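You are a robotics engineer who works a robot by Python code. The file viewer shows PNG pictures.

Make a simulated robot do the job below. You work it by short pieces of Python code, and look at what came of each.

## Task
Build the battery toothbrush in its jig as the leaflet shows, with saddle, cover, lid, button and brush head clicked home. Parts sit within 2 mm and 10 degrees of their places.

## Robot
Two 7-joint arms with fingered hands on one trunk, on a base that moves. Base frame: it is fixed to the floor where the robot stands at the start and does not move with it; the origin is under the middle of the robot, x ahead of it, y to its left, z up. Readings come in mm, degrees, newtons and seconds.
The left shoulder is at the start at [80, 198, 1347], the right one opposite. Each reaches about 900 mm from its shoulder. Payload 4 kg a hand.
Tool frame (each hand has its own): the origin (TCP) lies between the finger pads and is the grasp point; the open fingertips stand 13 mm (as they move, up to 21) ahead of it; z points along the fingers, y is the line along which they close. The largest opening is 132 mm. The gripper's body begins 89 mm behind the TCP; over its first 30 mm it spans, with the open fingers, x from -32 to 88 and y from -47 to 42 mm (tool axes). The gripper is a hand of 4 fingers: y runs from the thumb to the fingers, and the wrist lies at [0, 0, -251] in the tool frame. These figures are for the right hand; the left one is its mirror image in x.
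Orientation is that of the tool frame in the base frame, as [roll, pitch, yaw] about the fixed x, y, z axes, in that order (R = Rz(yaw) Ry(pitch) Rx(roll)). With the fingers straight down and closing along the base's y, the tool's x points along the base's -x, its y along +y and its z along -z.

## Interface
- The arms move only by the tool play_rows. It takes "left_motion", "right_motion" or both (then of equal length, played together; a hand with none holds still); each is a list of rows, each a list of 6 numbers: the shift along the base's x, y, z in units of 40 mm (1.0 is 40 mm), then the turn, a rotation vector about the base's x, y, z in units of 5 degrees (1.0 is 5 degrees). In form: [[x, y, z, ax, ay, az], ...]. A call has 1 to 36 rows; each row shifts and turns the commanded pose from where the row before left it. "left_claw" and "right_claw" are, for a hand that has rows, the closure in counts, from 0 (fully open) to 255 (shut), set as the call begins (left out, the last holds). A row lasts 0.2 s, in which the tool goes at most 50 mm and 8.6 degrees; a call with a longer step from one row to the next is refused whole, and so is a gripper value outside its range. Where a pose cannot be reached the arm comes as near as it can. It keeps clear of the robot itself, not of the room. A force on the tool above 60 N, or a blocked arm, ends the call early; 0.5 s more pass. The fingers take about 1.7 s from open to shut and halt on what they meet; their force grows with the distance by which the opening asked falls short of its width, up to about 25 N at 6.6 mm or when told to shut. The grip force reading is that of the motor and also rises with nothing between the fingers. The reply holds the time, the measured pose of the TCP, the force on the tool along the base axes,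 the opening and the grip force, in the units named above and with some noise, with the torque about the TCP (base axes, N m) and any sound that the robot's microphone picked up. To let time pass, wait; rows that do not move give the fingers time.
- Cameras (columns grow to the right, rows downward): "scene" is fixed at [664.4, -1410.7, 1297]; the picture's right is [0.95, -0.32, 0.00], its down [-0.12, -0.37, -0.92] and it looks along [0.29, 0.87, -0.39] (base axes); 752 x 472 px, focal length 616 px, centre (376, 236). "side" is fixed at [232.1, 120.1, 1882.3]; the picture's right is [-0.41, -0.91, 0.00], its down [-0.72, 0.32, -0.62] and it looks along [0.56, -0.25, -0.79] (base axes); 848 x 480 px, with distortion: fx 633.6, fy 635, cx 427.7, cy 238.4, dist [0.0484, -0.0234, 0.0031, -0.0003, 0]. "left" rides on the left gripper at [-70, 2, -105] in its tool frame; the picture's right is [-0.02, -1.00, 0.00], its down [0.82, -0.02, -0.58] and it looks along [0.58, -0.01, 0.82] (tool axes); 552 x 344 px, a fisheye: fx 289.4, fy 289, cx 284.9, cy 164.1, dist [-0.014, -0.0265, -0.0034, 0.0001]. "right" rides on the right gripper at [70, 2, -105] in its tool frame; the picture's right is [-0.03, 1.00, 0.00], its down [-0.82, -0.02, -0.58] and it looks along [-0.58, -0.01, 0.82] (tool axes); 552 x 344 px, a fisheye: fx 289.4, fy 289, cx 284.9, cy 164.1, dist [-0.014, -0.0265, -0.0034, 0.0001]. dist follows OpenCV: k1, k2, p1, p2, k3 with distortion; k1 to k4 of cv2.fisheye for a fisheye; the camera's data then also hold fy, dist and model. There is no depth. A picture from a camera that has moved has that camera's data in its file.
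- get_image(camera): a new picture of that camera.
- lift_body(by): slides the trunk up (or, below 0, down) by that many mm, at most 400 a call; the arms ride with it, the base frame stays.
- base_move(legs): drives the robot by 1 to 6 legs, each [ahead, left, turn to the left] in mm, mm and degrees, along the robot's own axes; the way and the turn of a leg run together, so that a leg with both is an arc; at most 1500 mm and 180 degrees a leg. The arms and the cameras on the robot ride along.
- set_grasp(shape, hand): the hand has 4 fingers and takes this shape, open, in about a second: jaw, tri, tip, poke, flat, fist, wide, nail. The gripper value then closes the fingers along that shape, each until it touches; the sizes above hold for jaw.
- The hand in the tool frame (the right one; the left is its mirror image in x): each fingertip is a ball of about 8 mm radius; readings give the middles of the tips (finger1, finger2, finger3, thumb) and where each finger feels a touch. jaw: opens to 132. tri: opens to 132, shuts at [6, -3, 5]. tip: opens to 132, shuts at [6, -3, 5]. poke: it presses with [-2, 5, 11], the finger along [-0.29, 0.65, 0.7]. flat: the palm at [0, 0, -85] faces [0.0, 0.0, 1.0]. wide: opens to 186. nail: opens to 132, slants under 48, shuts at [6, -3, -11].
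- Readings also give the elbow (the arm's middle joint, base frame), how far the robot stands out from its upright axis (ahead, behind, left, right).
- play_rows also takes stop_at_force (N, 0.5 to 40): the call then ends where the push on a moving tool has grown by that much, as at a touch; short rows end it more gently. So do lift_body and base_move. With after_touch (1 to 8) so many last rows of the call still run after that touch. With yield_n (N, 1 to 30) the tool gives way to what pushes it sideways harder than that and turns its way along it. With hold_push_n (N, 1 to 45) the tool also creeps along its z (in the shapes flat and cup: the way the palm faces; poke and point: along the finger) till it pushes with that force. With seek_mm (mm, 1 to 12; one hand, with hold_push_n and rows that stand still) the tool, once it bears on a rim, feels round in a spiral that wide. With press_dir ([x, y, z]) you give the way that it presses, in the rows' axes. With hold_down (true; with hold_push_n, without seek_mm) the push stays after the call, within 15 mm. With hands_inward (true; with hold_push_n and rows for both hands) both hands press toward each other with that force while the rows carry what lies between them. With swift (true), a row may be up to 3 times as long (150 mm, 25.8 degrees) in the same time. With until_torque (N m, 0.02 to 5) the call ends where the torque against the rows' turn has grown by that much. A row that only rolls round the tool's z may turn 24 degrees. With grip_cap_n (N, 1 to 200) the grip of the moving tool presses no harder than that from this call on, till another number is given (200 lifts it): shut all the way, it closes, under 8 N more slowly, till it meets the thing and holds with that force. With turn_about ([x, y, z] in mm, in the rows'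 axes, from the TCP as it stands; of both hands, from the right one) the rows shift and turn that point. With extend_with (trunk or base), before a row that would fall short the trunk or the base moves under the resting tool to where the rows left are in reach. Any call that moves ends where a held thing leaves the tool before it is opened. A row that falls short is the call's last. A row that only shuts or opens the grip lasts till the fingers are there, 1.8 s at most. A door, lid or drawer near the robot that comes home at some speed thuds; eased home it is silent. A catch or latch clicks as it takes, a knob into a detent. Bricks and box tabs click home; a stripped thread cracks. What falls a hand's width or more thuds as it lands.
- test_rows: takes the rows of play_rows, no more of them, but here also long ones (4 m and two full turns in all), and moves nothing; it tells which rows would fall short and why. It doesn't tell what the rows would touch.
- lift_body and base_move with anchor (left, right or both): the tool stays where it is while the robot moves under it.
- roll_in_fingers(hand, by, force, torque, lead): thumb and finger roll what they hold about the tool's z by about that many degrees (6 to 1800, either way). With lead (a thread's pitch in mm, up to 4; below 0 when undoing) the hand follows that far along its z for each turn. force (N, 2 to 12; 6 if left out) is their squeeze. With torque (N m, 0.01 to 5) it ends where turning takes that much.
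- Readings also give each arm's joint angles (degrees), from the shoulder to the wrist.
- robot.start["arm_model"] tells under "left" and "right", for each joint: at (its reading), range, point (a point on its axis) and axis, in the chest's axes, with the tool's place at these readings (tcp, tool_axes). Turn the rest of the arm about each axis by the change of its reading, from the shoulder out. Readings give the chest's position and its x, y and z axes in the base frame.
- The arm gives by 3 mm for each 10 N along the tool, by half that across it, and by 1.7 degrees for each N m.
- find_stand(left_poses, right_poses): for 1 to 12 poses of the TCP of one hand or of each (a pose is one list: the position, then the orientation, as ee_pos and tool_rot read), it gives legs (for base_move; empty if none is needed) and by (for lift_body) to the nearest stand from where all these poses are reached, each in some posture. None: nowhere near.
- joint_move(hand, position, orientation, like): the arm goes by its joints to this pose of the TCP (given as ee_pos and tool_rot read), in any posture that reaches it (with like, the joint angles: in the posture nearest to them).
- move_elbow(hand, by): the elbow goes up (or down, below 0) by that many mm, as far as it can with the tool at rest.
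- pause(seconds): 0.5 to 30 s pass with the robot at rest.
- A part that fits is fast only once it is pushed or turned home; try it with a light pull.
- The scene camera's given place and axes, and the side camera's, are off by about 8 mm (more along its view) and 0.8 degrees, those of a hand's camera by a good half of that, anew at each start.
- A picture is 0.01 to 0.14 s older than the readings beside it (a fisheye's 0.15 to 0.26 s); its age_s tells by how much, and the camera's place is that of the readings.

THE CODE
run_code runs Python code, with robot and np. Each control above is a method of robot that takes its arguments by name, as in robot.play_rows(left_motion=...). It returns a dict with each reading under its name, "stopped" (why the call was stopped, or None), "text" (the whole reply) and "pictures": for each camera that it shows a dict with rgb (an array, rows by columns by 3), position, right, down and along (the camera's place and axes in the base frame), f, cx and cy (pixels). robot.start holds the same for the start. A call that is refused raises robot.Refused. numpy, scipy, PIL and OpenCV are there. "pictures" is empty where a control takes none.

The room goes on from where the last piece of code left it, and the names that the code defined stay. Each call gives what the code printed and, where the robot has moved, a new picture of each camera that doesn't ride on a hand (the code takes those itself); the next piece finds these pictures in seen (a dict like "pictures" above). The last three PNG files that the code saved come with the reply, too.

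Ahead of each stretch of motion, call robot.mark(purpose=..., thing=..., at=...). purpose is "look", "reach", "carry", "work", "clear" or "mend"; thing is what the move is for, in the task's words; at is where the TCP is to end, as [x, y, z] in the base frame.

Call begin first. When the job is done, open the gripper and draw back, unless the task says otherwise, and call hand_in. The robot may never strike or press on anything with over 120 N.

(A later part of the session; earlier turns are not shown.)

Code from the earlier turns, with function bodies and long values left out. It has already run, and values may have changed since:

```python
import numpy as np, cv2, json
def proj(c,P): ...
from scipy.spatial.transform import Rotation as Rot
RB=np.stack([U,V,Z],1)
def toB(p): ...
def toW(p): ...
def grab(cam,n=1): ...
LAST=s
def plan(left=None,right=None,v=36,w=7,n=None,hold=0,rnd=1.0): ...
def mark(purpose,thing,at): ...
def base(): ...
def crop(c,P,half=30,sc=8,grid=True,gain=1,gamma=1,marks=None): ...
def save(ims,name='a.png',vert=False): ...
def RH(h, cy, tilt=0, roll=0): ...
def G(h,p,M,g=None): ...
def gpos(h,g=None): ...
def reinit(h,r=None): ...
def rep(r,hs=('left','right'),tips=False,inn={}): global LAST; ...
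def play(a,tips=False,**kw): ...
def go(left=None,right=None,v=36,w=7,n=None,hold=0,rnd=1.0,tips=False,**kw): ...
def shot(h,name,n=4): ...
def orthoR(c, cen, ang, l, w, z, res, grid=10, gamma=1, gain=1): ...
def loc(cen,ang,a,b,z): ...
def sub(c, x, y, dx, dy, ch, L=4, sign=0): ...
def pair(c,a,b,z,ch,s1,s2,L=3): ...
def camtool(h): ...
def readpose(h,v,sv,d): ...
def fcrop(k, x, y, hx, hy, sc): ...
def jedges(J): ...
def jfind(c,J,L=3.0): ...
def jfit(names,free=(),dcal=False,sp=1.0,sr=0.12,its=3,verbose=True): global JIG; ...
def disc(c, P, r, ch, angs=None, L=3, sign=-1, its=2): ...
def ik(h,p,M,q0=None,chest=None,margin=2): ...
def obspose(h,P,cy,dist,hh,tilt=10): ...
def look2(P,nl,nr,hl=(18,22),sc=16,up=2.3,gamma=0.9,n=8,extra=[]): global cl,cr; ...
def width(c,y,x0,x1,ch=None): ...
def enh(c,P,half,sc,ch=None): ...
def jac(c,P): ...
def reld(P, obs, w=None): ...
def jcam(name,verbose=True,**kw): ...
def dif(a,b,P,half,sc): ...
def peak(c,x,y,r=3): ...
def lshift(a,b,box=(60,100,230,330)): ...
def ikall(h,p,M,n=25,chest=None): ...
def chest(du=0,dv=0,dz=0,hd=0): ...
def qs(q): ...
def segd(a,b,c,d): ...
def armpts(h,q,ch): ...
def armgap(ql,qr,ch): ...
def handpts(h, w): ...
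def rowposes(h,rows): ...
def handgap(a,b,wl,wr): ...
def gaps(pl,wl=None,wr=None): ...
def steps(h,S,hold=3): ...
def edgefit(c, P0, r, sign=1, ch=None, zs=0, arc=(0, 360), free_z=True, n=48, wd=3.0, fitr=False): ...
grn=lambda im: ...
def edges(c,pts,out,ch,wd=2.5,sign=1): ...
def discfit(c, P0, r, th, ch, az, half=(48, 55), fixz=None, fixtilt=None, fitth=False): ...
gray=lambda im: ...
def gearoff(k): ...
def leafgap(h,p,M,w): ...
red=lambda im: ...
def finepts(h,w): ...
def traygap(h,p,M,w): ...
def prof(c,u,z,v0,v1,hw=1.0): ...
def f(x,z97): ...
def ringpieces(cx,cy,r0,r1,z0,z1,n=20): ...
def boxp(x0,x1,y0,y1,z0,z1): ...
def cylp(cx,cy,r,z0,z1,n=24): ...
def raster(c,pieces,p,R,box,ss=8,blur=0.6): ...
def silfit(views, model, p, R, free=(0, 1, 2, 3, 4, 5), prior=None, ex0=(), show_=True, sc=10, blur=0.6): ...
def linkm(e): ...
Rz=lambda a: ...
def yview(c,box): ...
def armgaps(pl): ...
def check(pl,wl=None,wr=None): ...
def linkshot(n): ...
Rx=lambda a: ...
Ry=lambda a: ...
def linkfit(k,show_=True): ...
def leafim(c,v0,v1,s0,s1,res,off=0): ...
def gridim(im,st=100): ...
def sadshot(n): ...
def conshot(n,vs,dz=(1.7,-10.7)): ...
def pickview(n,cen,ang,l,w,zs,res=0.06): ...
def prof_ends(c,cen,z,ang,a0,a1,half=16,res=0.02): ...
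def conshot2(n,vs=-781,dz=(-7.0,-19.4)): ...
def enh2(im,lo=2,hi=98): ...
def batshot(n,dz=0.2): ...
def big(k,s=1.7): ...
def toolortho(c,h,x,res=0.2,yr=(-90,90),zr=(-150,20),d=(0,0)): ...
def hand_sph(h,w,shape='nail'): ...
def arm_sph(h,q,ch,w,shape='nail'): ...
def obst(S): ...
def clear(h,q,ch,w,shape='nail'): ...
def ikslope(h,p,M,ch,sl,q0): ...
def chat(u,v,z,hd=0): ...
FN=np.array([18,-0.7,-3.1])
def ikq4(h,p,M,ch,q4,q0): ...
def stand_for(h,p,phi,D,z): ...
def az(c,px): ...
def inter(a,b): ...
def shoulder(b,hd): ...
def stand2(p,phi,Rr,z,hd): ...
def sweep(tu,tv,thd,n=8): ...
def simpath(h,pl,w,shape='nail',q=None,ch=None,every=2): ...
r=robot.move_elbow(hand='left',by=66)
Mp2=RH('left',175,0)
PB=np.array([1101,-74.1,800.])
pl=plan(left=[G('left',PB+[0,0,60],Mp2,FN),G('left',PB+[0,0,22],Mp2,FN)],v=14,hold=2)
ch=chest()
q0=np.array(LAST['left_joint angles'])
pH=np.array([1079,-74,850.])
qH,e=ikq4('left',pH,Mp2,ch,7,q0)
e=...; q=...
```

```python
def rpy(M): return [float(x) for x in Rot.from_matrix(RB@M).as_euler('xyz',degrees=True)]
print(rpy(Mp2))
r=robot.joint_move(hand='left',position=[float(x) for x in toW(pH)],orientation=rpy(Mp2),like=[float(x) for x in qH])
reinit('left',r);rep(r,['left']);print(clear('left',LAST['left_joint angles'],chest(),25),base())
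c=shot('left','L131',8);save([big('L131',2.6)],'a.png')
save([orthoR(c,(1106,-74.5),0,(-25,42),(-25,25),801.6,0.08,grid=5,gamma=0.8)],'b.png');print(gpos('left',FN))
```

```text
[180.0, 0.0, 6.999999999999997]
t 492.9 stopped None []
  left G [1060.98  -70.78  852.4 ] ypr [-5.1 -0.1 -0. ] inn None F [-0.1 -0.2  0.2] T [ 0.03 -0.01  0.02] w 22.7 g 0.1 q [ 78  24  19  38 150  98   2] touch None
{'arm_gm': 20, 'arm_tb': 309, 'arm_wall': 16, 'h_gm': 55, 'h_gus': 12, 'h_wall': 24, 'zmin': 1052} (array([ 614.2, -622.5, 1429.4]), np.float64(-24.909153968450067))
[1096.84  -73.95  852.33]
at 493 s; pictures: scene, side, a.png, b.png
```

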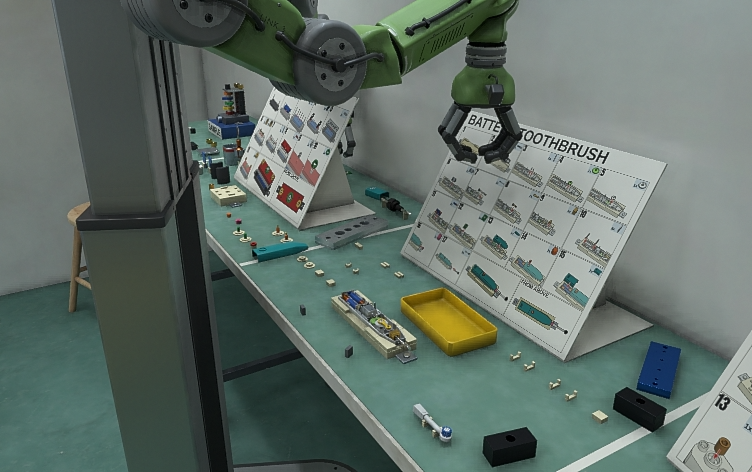

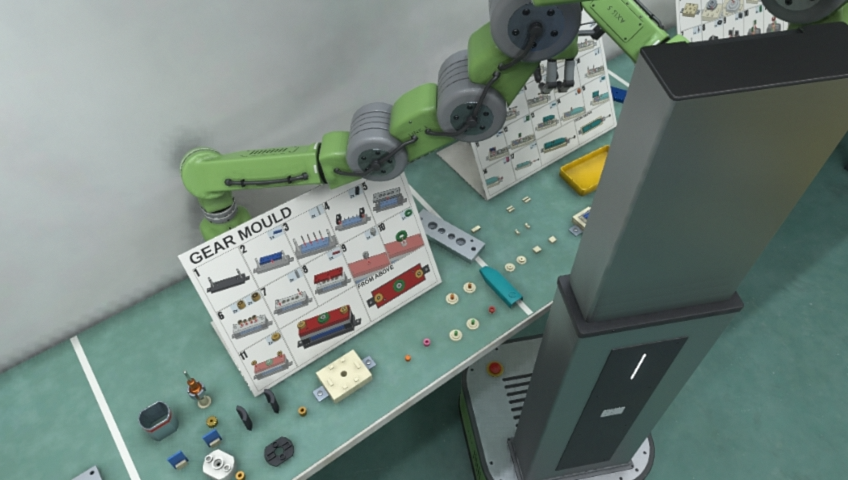

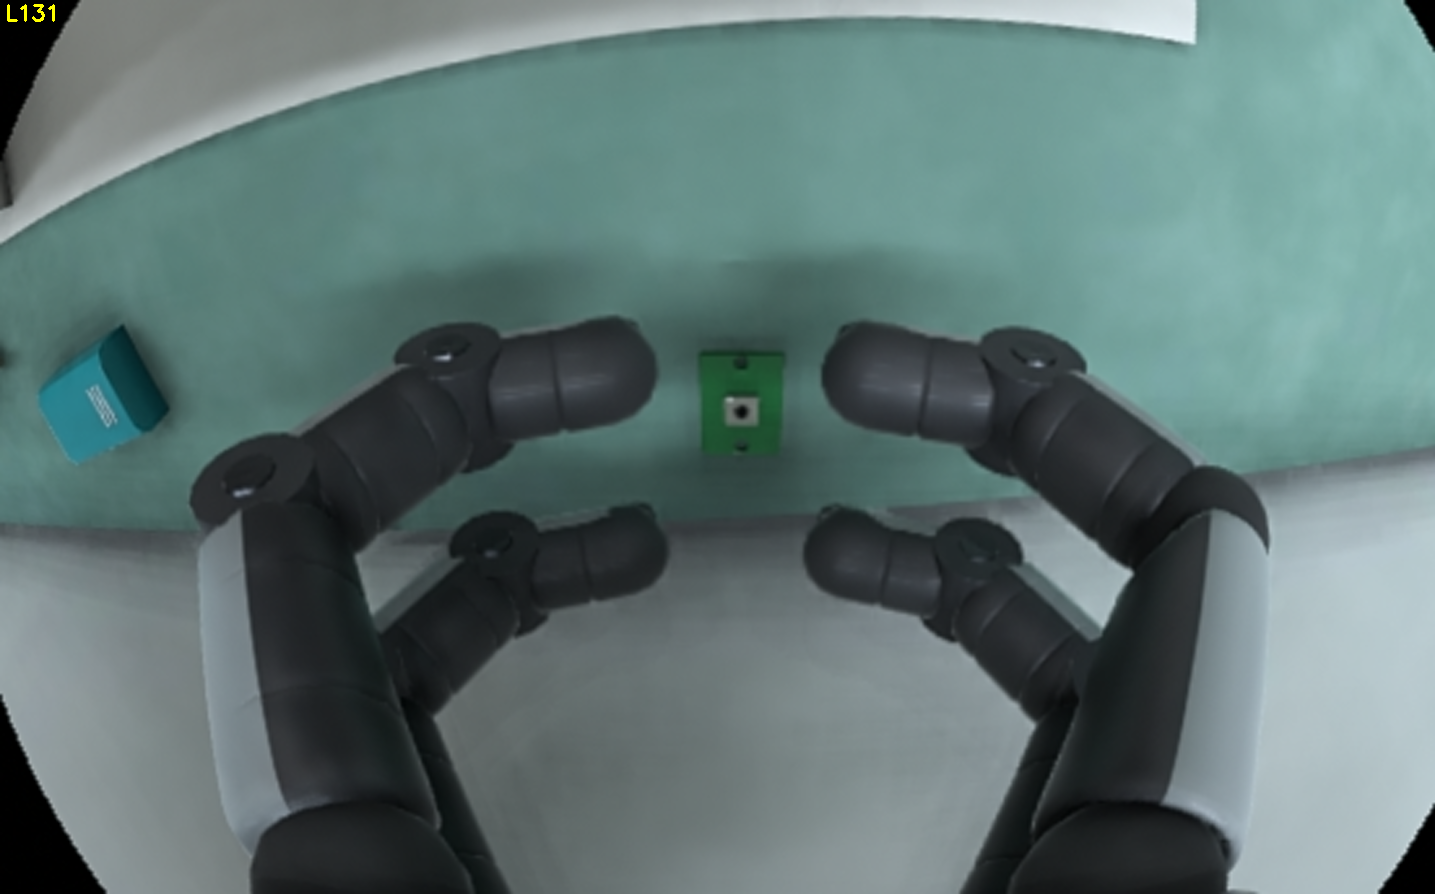

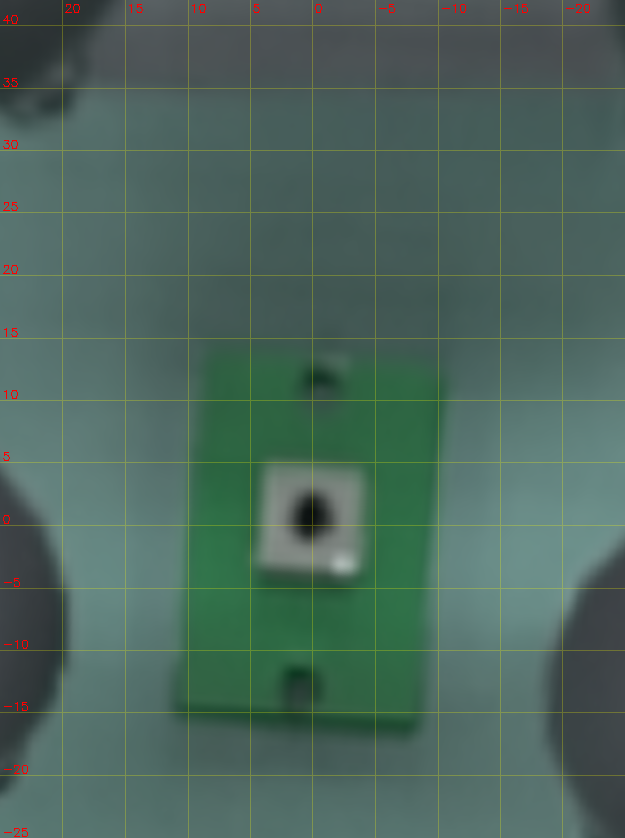

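```python
sd=grab('side',8);ch=chest();P=armpts('left',LAST['left_joint angles'],ch)
ax=(P[5]-P[4])/np.linalg.norm(P[5]-P[4]);vw=(P[4]+P[5])/2-toB(sd['position']);vw/=np.linalg.norm(vw);nn=np.cross(vw,ax);nn/=np.linalg.norm(nn);print(nn,np.cross(ax,[0,1,0])/np.linalg.norm(np.cross(ax,[0,1,0])))
A,Bn=np.meshgrid(np.arange(-120,280,0.25),np.arange(80,-130,-0.25))
Q=P[4]+A[...,None]*ax+Bn[...,None]*nn*np.sign(nn[2])
uv=(proj(sd,toW(Q.reshape(-1,3)))+[0.8,1.3]).reshape(A.shape+(2,)).astype(np.float32)
im=cv2.remap(sd['rgbf'],uv[...,0],uv[...,1],cv2.INTER_CUBIC).clip(0,255).astype(np.uint8)
for y in range(-60,61,20): r_=int((80-y)*4);cv2.line(im,(0,r_),(im.shape[1],r_),(255,255,0),1);cv2.putText(im,str(y),(2,r_-2),0,0.5,(255,0,0),1)
for x in range(-100,280,50): r_=int((x+120)*4);cv2.line(im,(r_,0),(r_,im.shape[0]),(255,255,0),1);cv2.putText(im,str(x),(r_,14),0,0.5,(255,0,0),1)
save([im],'a.png')
for du,dv in ((0,0),(-5,-7),(-7,-10),(0,-14),(10,-24),(20,-32)):
    ch2=chest(du,dv,0);q=np.array(LAST['left_joint angles'])
    for z in (850,835,820,810,803): q,e=ik('left',np.array([1083,-72.5,z]),Mp2,q,ch2)
    S,H,P2=arm_sph('left',q,ch2,25);dd=P2[5]-P2[4];dd/=np.linalg.norm(dd);n_=np.cross(dd,[0,1,0]);n_/=np.linalg.norm(n_)
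    t=np.linalg.lstsq(np.c_[dd,[0,-1,0]],np.array([980,0,1060])-P2[4],rcond=None)[0]
    print(du,dv,qs(q),round(e,1),'R',np.linalg.norm(P2[5]-P2[1]).round(1),'axis-edge',abs((P2[4]-[980,0,1060])@n_).round(1),'at',t.round())
```

```text
[ 0.62 -0.34  0.71] [ 0.23 -0.    0.97]
0 0   77   36    6   29  156   83    9 0.0 R 634.2 axis-edge 47.0 at [  70. -174.]
-5 -7   77   42    1   24  157   80   10 0.0 R 641.1 axis-edge 53.3 at [  79. -166.]
-7 -10   77   45   -2   22  158   77   11 0.0 R 644.0 axis-edge 56.9 at [  84. -161.]
0 -14   78   44   -1   23  158   78   10 0.0 R 643.2 axis-edge 56.5 at [  81. -165.]
10 -24   80   47   -3   21  159   76    9 0.0 R 644.9 axis-edge 60.6 at [  84. -163.]
20 -32   81   48   -5   21  159   75    8 0.0 R 645.7 axis-edge 63.3 at [  85. -163.]
at 493 s; pictures: a.png
```

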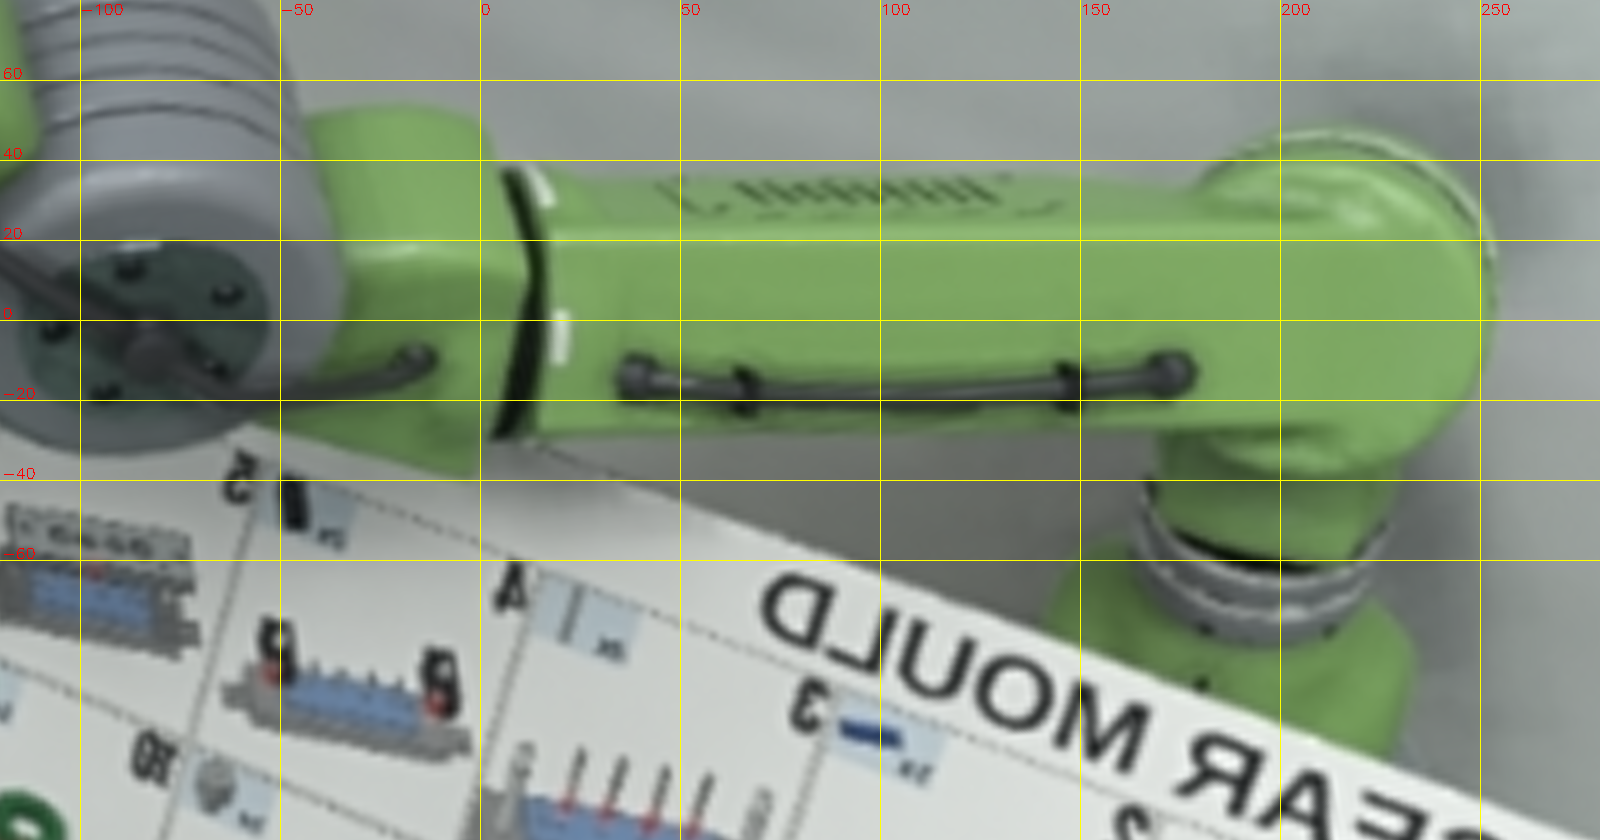

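```python
sd0=sd
go(left=[G('left',PB+[0,0,30],Mp2,FN),G('left',PB+[0,0,12],Mp2,FN)],v=8,hold=2,stop_at_force=4)
def edgeclear(h):
    P2=armpts(h,LAST[h+'_joint angles'],chest());dd=P2[5]-P2[4];dd/=np.linalg.norm(dd);n_=np.cross(dd,[0,1,0]);n_/=np.linalg.norm(n_);return abs((P2[4]-[980,0,1060])@n_).round(1)
print(edgeclear('left'),clear('left',LAST['left_joint angles'],chest(),25))
c=shot('left','L132',8);save([big('L132',2.6)],'a.png');g=gpos('left',FN);print(g)
save([orthoR(c,(1106,-74.5),0,(-25,25),(-25,25),z,0.08,grid=5,gamma=0.8) for z in (801.6,g[2]+7.9)],'b.png')
```

```text
t 495.9 stopped None []
  left G [1065.42  -71.86  812.  ] ypr [-5. -0. -0.] inn [0.5, -1.7, -0.0] F [ 0.2 -0.1  0.1] T [-0.    0.03 -0.01] w 22.7 g 0.0 q [ 77  34   8  30 155  86   8] touch None
47.2 {'arm_gm': 7, 'arm_tb': 316, 'arm_wall': 12, 'h_gm': 66, 'h_gus': 10, 'h_wall': 20, 'zmin': 1012}
[1101.29  -75.02  811.98]
at 496 s; pictures: scene, side, a.png, b.png
```

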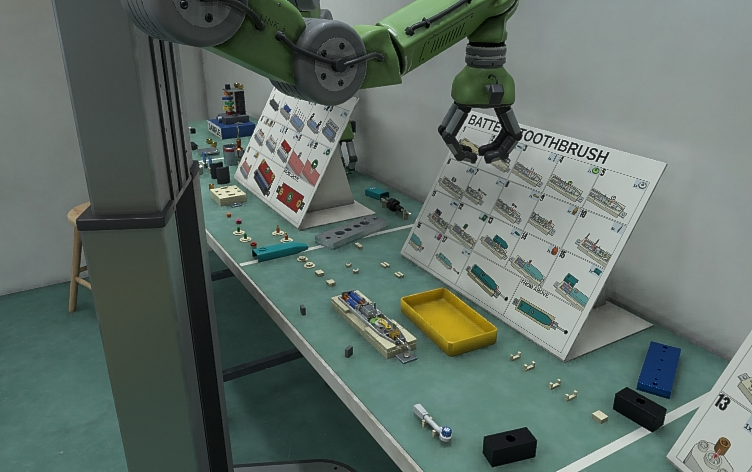

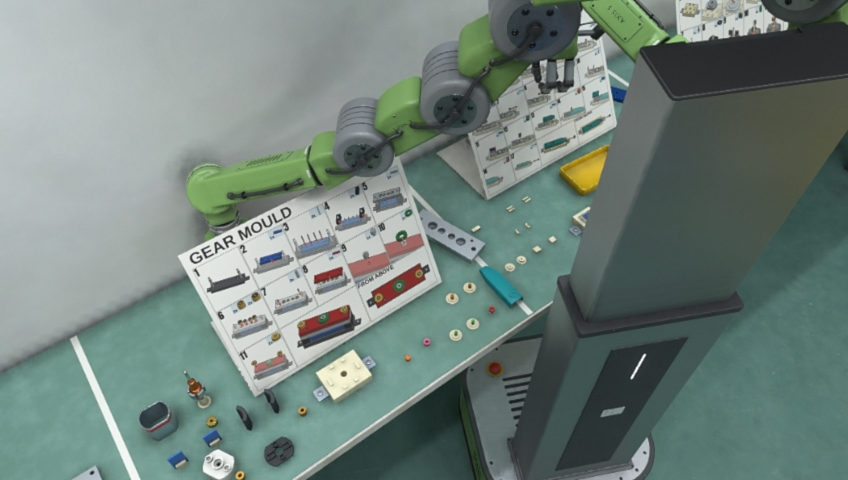

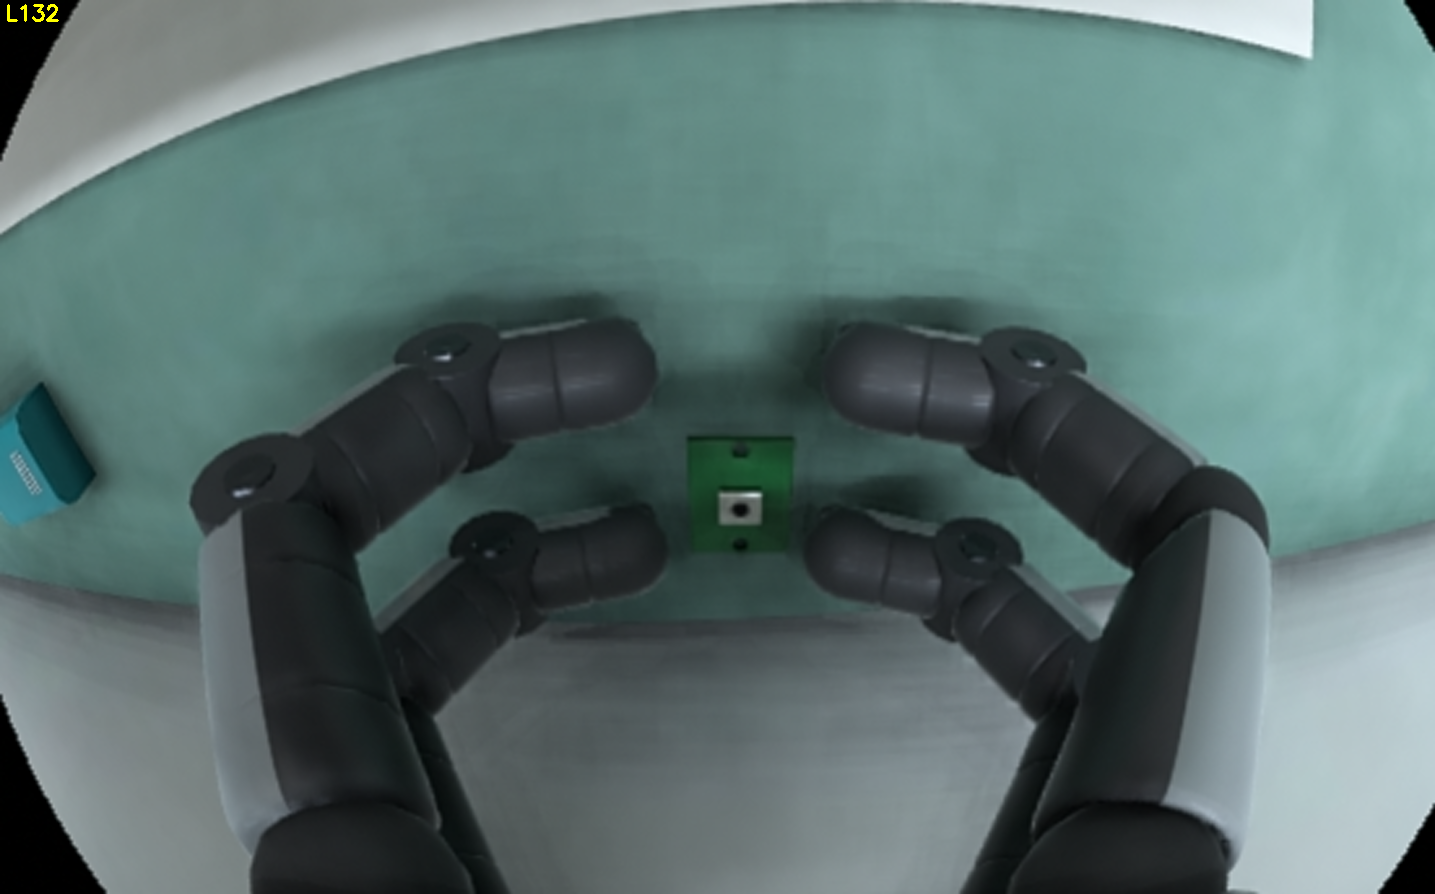

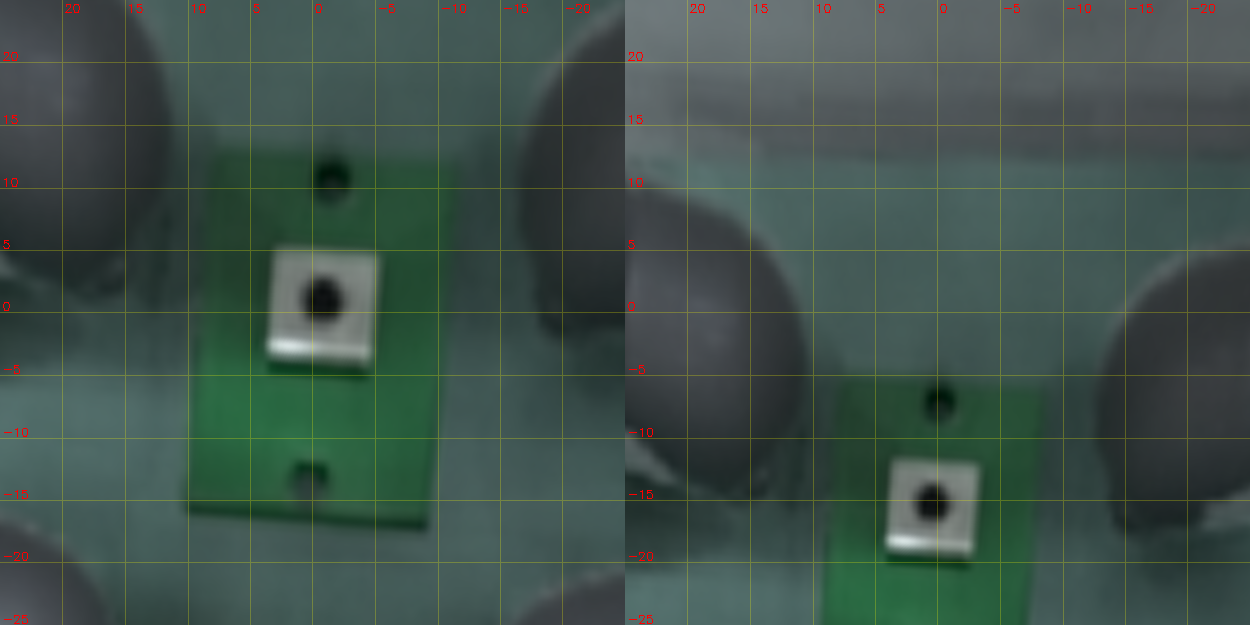

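```python
play(steps('left',[[1.1,0.2,-2],[1.1,0.1,-2],[0,0,-2],[0,0,-1.5]]+[[0,0,-1]]*8,0),stop_at_force=2,tips=True)
print(edgeclear('left'),clear('left',LAST['left_joint angles'],chest(),25))
c=shot('left','L133',8);g=gpos('left',FN);print(g)
sd=grab('side',8);save([crop(x,(290,205),(125,70),6) for x in (sd,)],'a.png')
save([orthoR(c,(1106,-74.5),0,(-25,25),(-25,25),z,0.08,grid=5,gamma=0.8) for z in (g[2]+1.6,g[2]+7.9)],'b.png')
```

```text
t 498.6 stopped stopped in row 11 (left hand): the force on the tool changed by as much as was asked; the commanded pose now lies on the row's line, as far along as the tool got ["stopped in row 11 (left hand): the force on the tool changed by as much as was asked; the commanded pose now lies on the row's line, as far along as the tool got"]
  left G [1067.75  -71.44  799.79] ypr [-5.1 -0.  -0.1] inn ([0.1, 0.1, 3.3], 'reset') F [0.9 0.8 0.2] T [ 0.03 -0.02  0.  ] w 22.9 g 0.0 q [ 77  38   4  26 157  81  10] touch [[-19.2, 16.0, -3.1], None, None, None]
   tips [[-18.3, 19.1, -11.5], [17.5, 20.0, -10.8], [18.3, -20.2, -11.0], [-18.9, -21.2, -11.1]]
46.6 {'arm_gm': 7, 'arm_tb': 322, 'arm_wall': 10, 'h_gm': 71, 'h_gus': 9, 'h_wall': 18, 'zmin': 1000}
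[1103.61  -74.61  799.79]
crop origin 165 135 scale 6
at 499 s; pictures: scene, side, a.png, b.png
```

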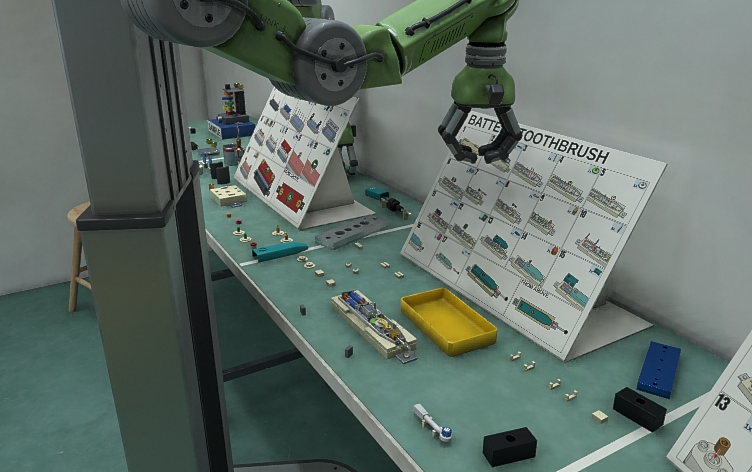

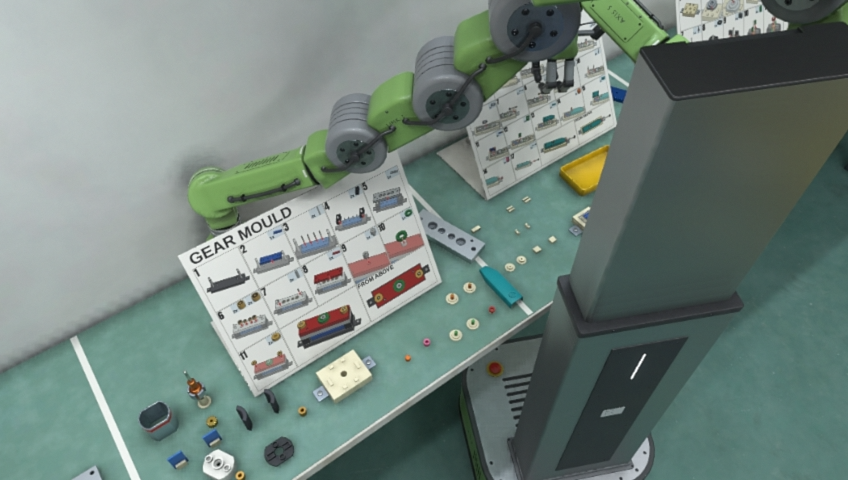

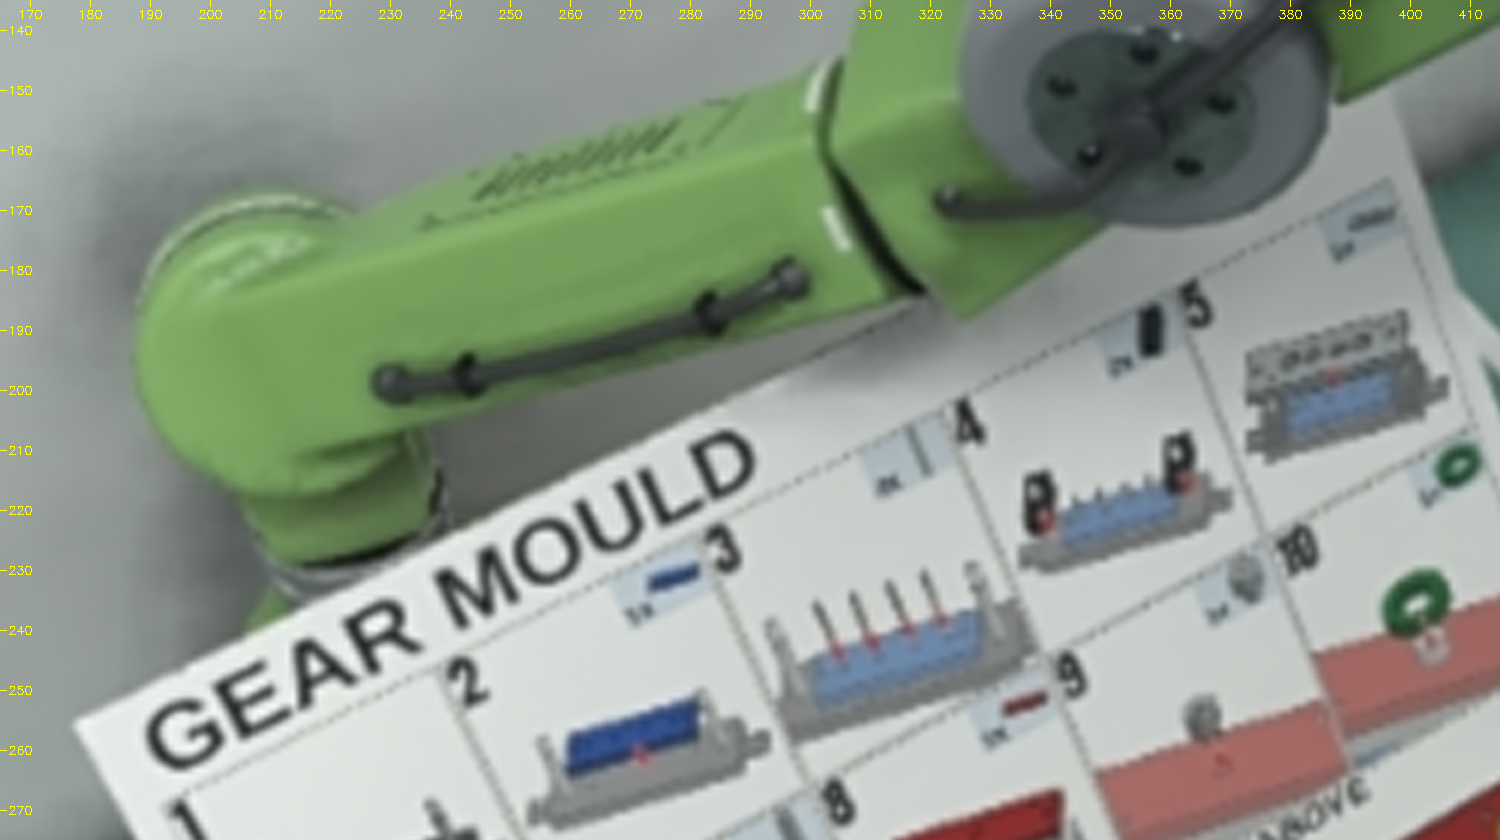

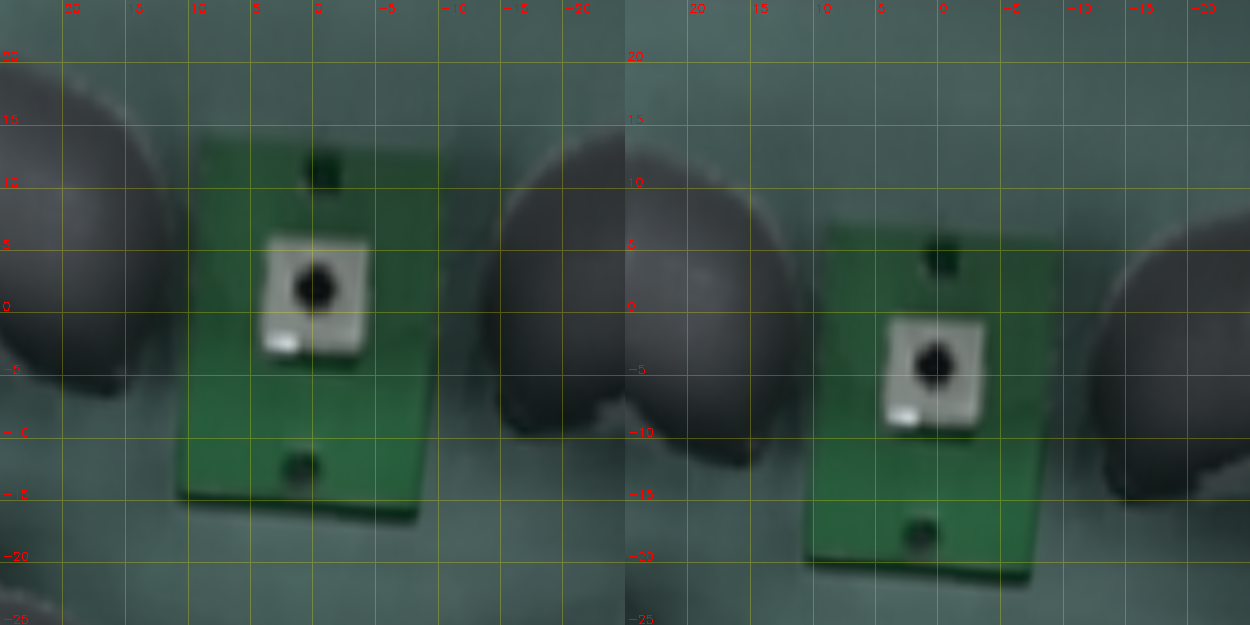

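```python
play(steps('left',[],2),hold_push_n=3,tips=True)
play(steps('left',[],6),left_claw=255,grip_cap_n=7,hold_push_n=3,tips=True)
c=shot('left','L134',8);g=gpos('left',FN);print(g,edgeclear('left'))
save([orthoR(c,(1106,-74.5),0,(-25,25),(-25,25),z,0.08,grid=5,gamma=0.8) for z in (g[2]+1.6,g[2]+7.9)],'b.png')
```

```text
t 499.2 stopped None []
  left G [1067.84  -71.58  799.56] ypr [-5.1  0.  -0. ] inn ([0.1, -0.1, -0.2], 'reset') F [0.3 0.5 1.2] T [-0.01 -0.03 -0.03] w 23.3 g 0.0 q [ 77  38   3  26 157  80  10] touch [[-19.5, 17.0, -2.9], [17.7, 17.4, -2.7], [18.3, -16.9, -2.3], None]
   tips [[-18.2, 19.2, -10.9], [18.3, 18.7, -10.5], [18.3, -18.7, -11.5], [-18.9, -21.2, -11.1]]
t 500.9 stopped None []
  left G [1066.89  -71.98  799.73] ypr [-5.1 -0.1 -0.1] inn ([-1.0, -0.5, -0.6], 'reset') F [-0.1  0.3  2.8] T [-0.   -0.01  0.01] w 4.2 g 6.9 q [ 77  38   4  27 157  81  10] touch [None, [17.3, 10.0, -4.3], [18.6, -10.5, -3.9], None]
   tips [[-17.9, 5.1, -9.9], [17.9, 15.6, -11.3], [17.8, -15.1, -11.4], [-18.8, -7.0, -10.2]]
[1102.76  -75.22  798.8 ] 46.9
at 501 s; pictures: scene, side, b.png
```

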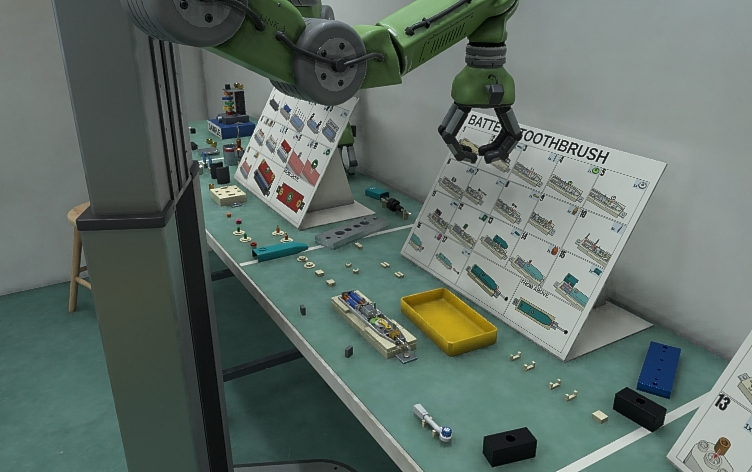

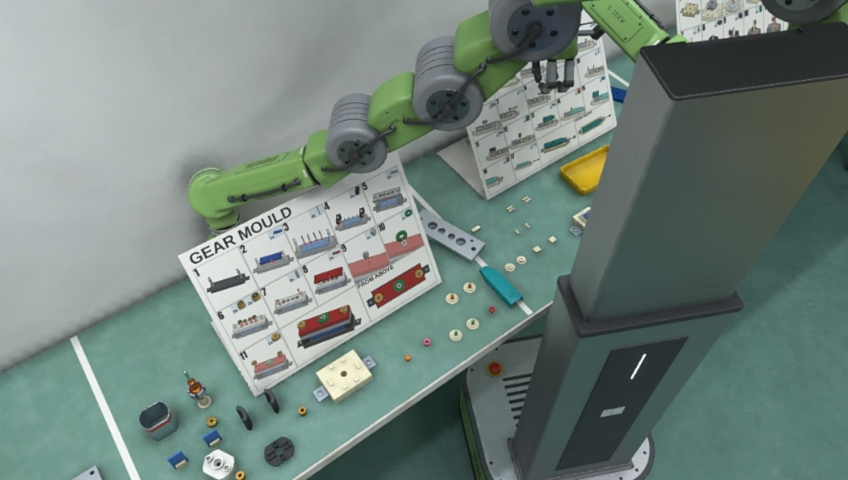

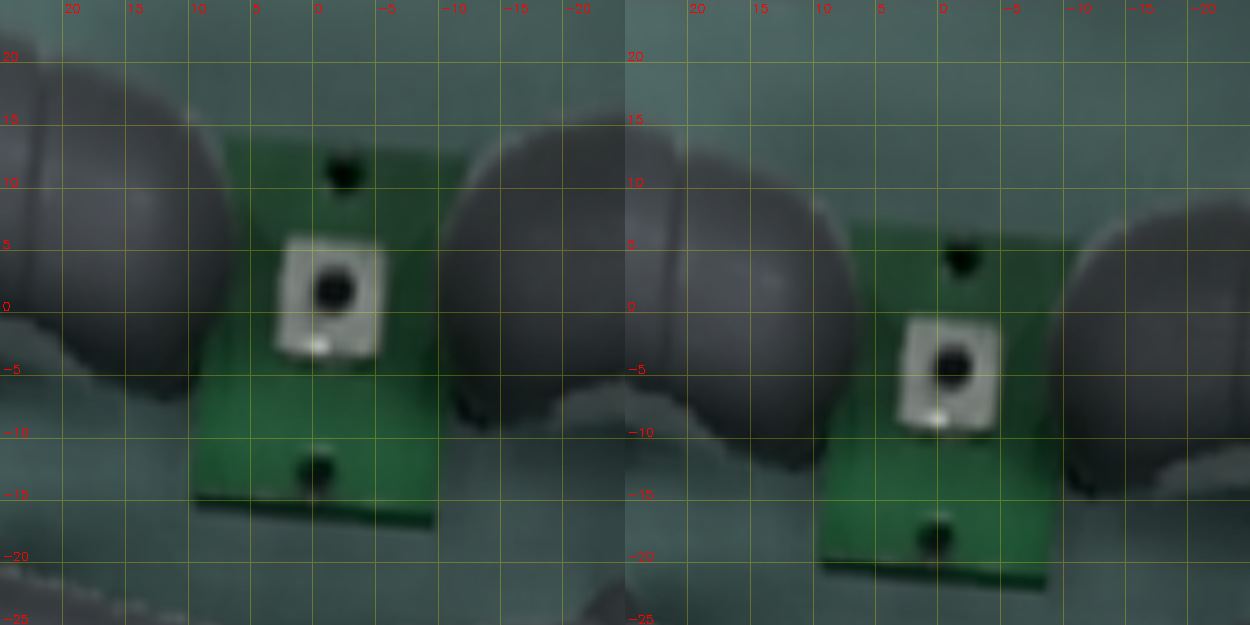

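```python
mark('carry','circuit board',(746.6,-797,836))
play(steps('left',[[0,0,3],[0,0,6],[-1,0,8],[-1,0,8],[-1,0,8],[-1,0,8]],1),tips=True)
c=shot('left','L135',8);g=gpos('left',FN);print(g,edgeclear('left'))
save([orthoR(c,g[:2],-5,(-22,22),(-22,22),z,0.07,grid=5,gamma=0.8) for z in (g[2]+1.6,)],'b.png')
save([big('L135',2.6)],'a.png')
```

```text
t 501.8 stopped stopped in row 1 (left hand): the held thing left the tool; the commanded pose is now the measured one ['stopped in row 1 (left hand): the held thing left the tool; the commanded pose is now the measured one']
  left G [1066.81  -71.57  799.61] ypr [-5.1 -0.1 -0.2] inn ([3.9, 0.5, -40.2], 'reset') F [0.5 0.2 0.7] T [-0.02 -0.01 -0.01] w 4.9 g 6.7 q [ 77  38   4  26 157  81  10] touch [None, [18.6, 9.6, -3.9], [17.7, -9.5, -3.7], None]
   tips [[-18.0, 3.4, -12.3], [17.9, 15.6, -11.3], [17.8, -15.1, -11.4], [-18.8, -8.5, -11.7]]
[1102.67  -74.75  799.59] 46.6
at 502 s; pictures: scene, side, b.png, a.png
```

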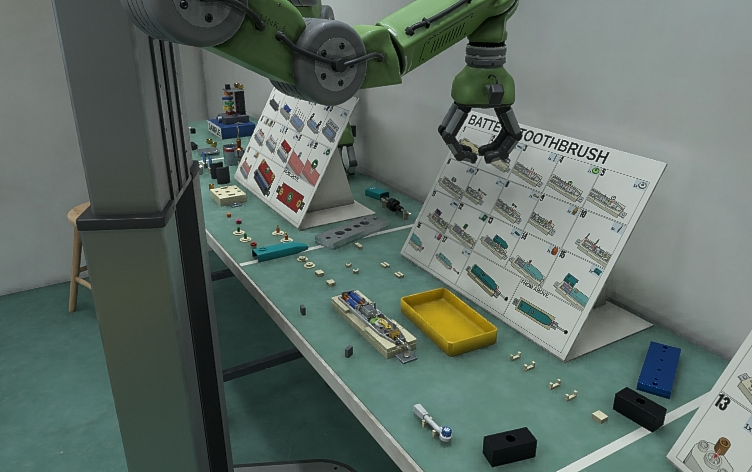

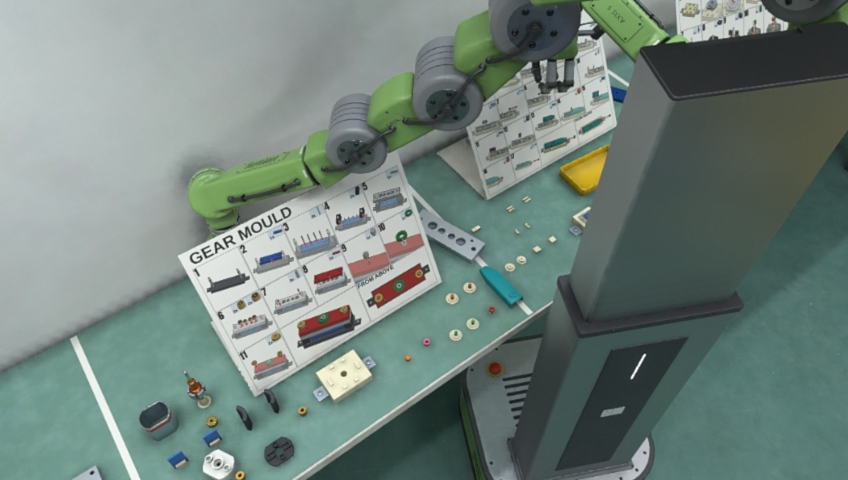

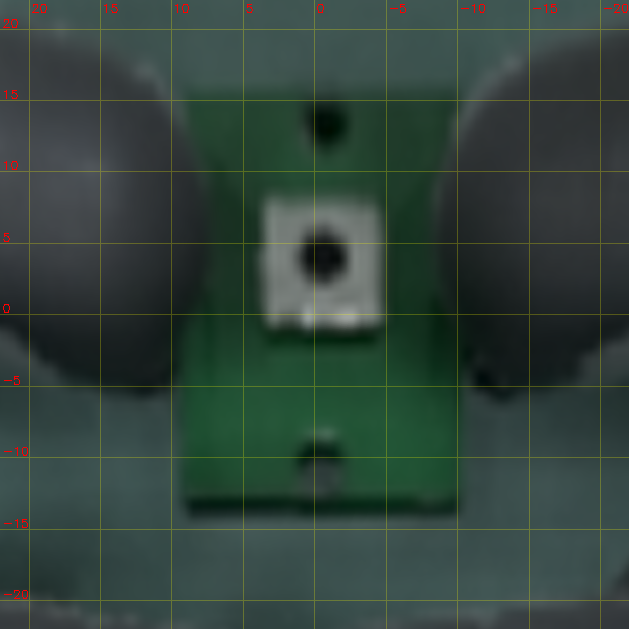

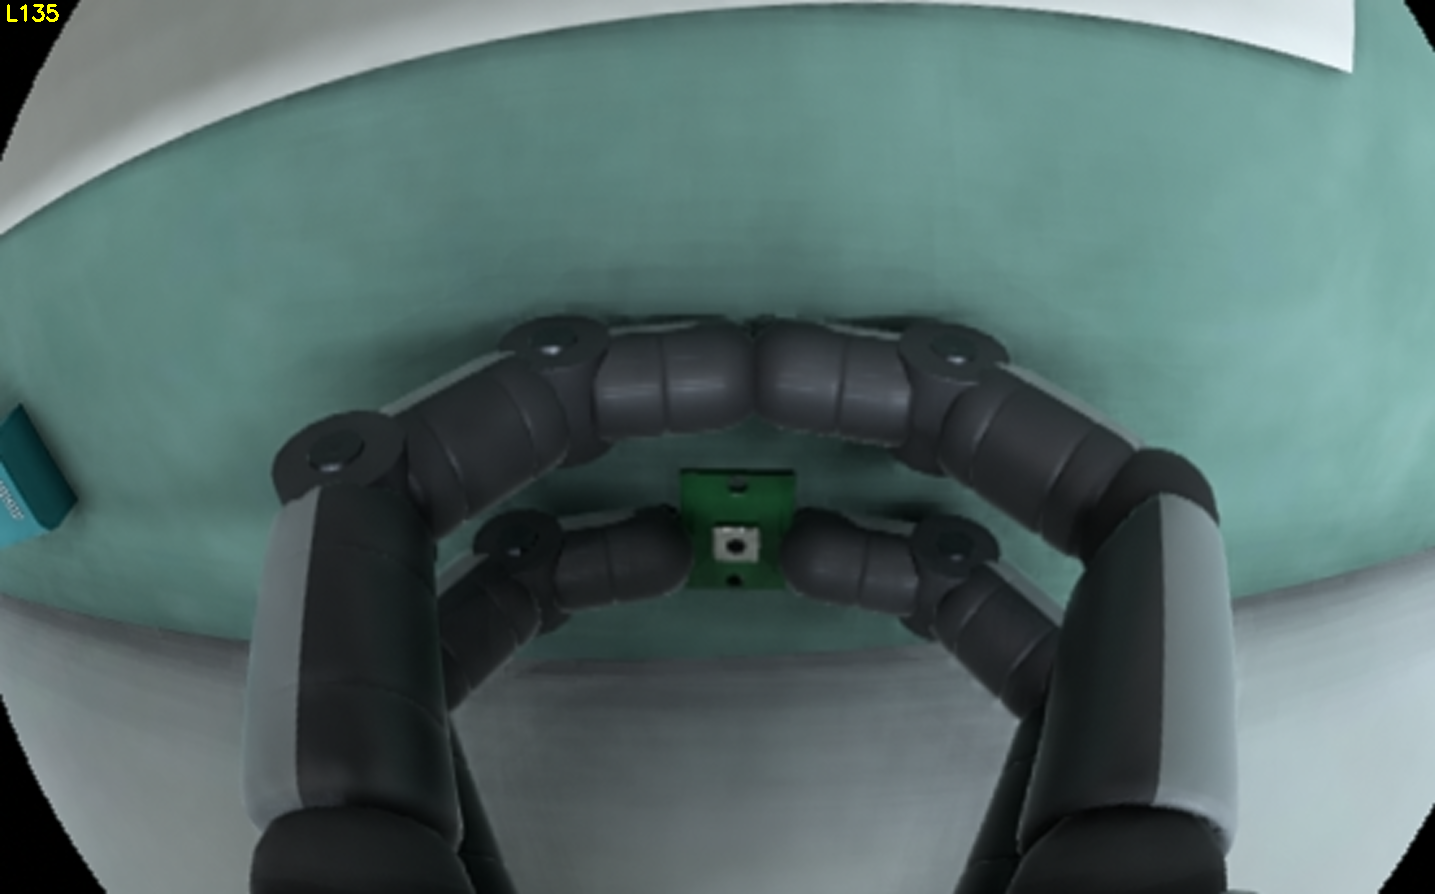

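```python
play(steps('left',[[0,0,2],[0,0,4],[-1,0,6],[-1,0,8],[-1,0,8],[-1,0,8]],1),tips=True)
c=shot('left','L136',8);g=gpos('left',FN);print(g,edgeclear('left'))
save([orthoR(c,g[:2],-5,(-22,22),(-22,22),z,0.07,grid=5,gamma=0.8) for z in (g[2]+1.6,)],'b.png')
save([big('L136',2.6)],'a.png')
```

```text
t 503.3 stopped None []
  left G [1061.79  -72.46  835.84] ypr [-5.1 -0.1 -0.1] inn [-1.9, -1.7, 0.4] F [ 0.2 -0.9  0.8] T [ 0.05  0.02 -0.01] w 4.9 g 7.4 q [ 77  26  16  36 152  94   4] touch [None, [18.0, 9.1, -3.8], [18.4, -9.4, -4.1], None]
   tips [[-18.0, 3.4, -12.3], [17.9, 15.6, -11.3], [17.8, -15.1, -11.4], [-18.8, -8.5, -11.7]]
[1097.65  -75.66  835.8 ] 52.9
at 503 s; pictures: scene, side, b.png, a.png
```

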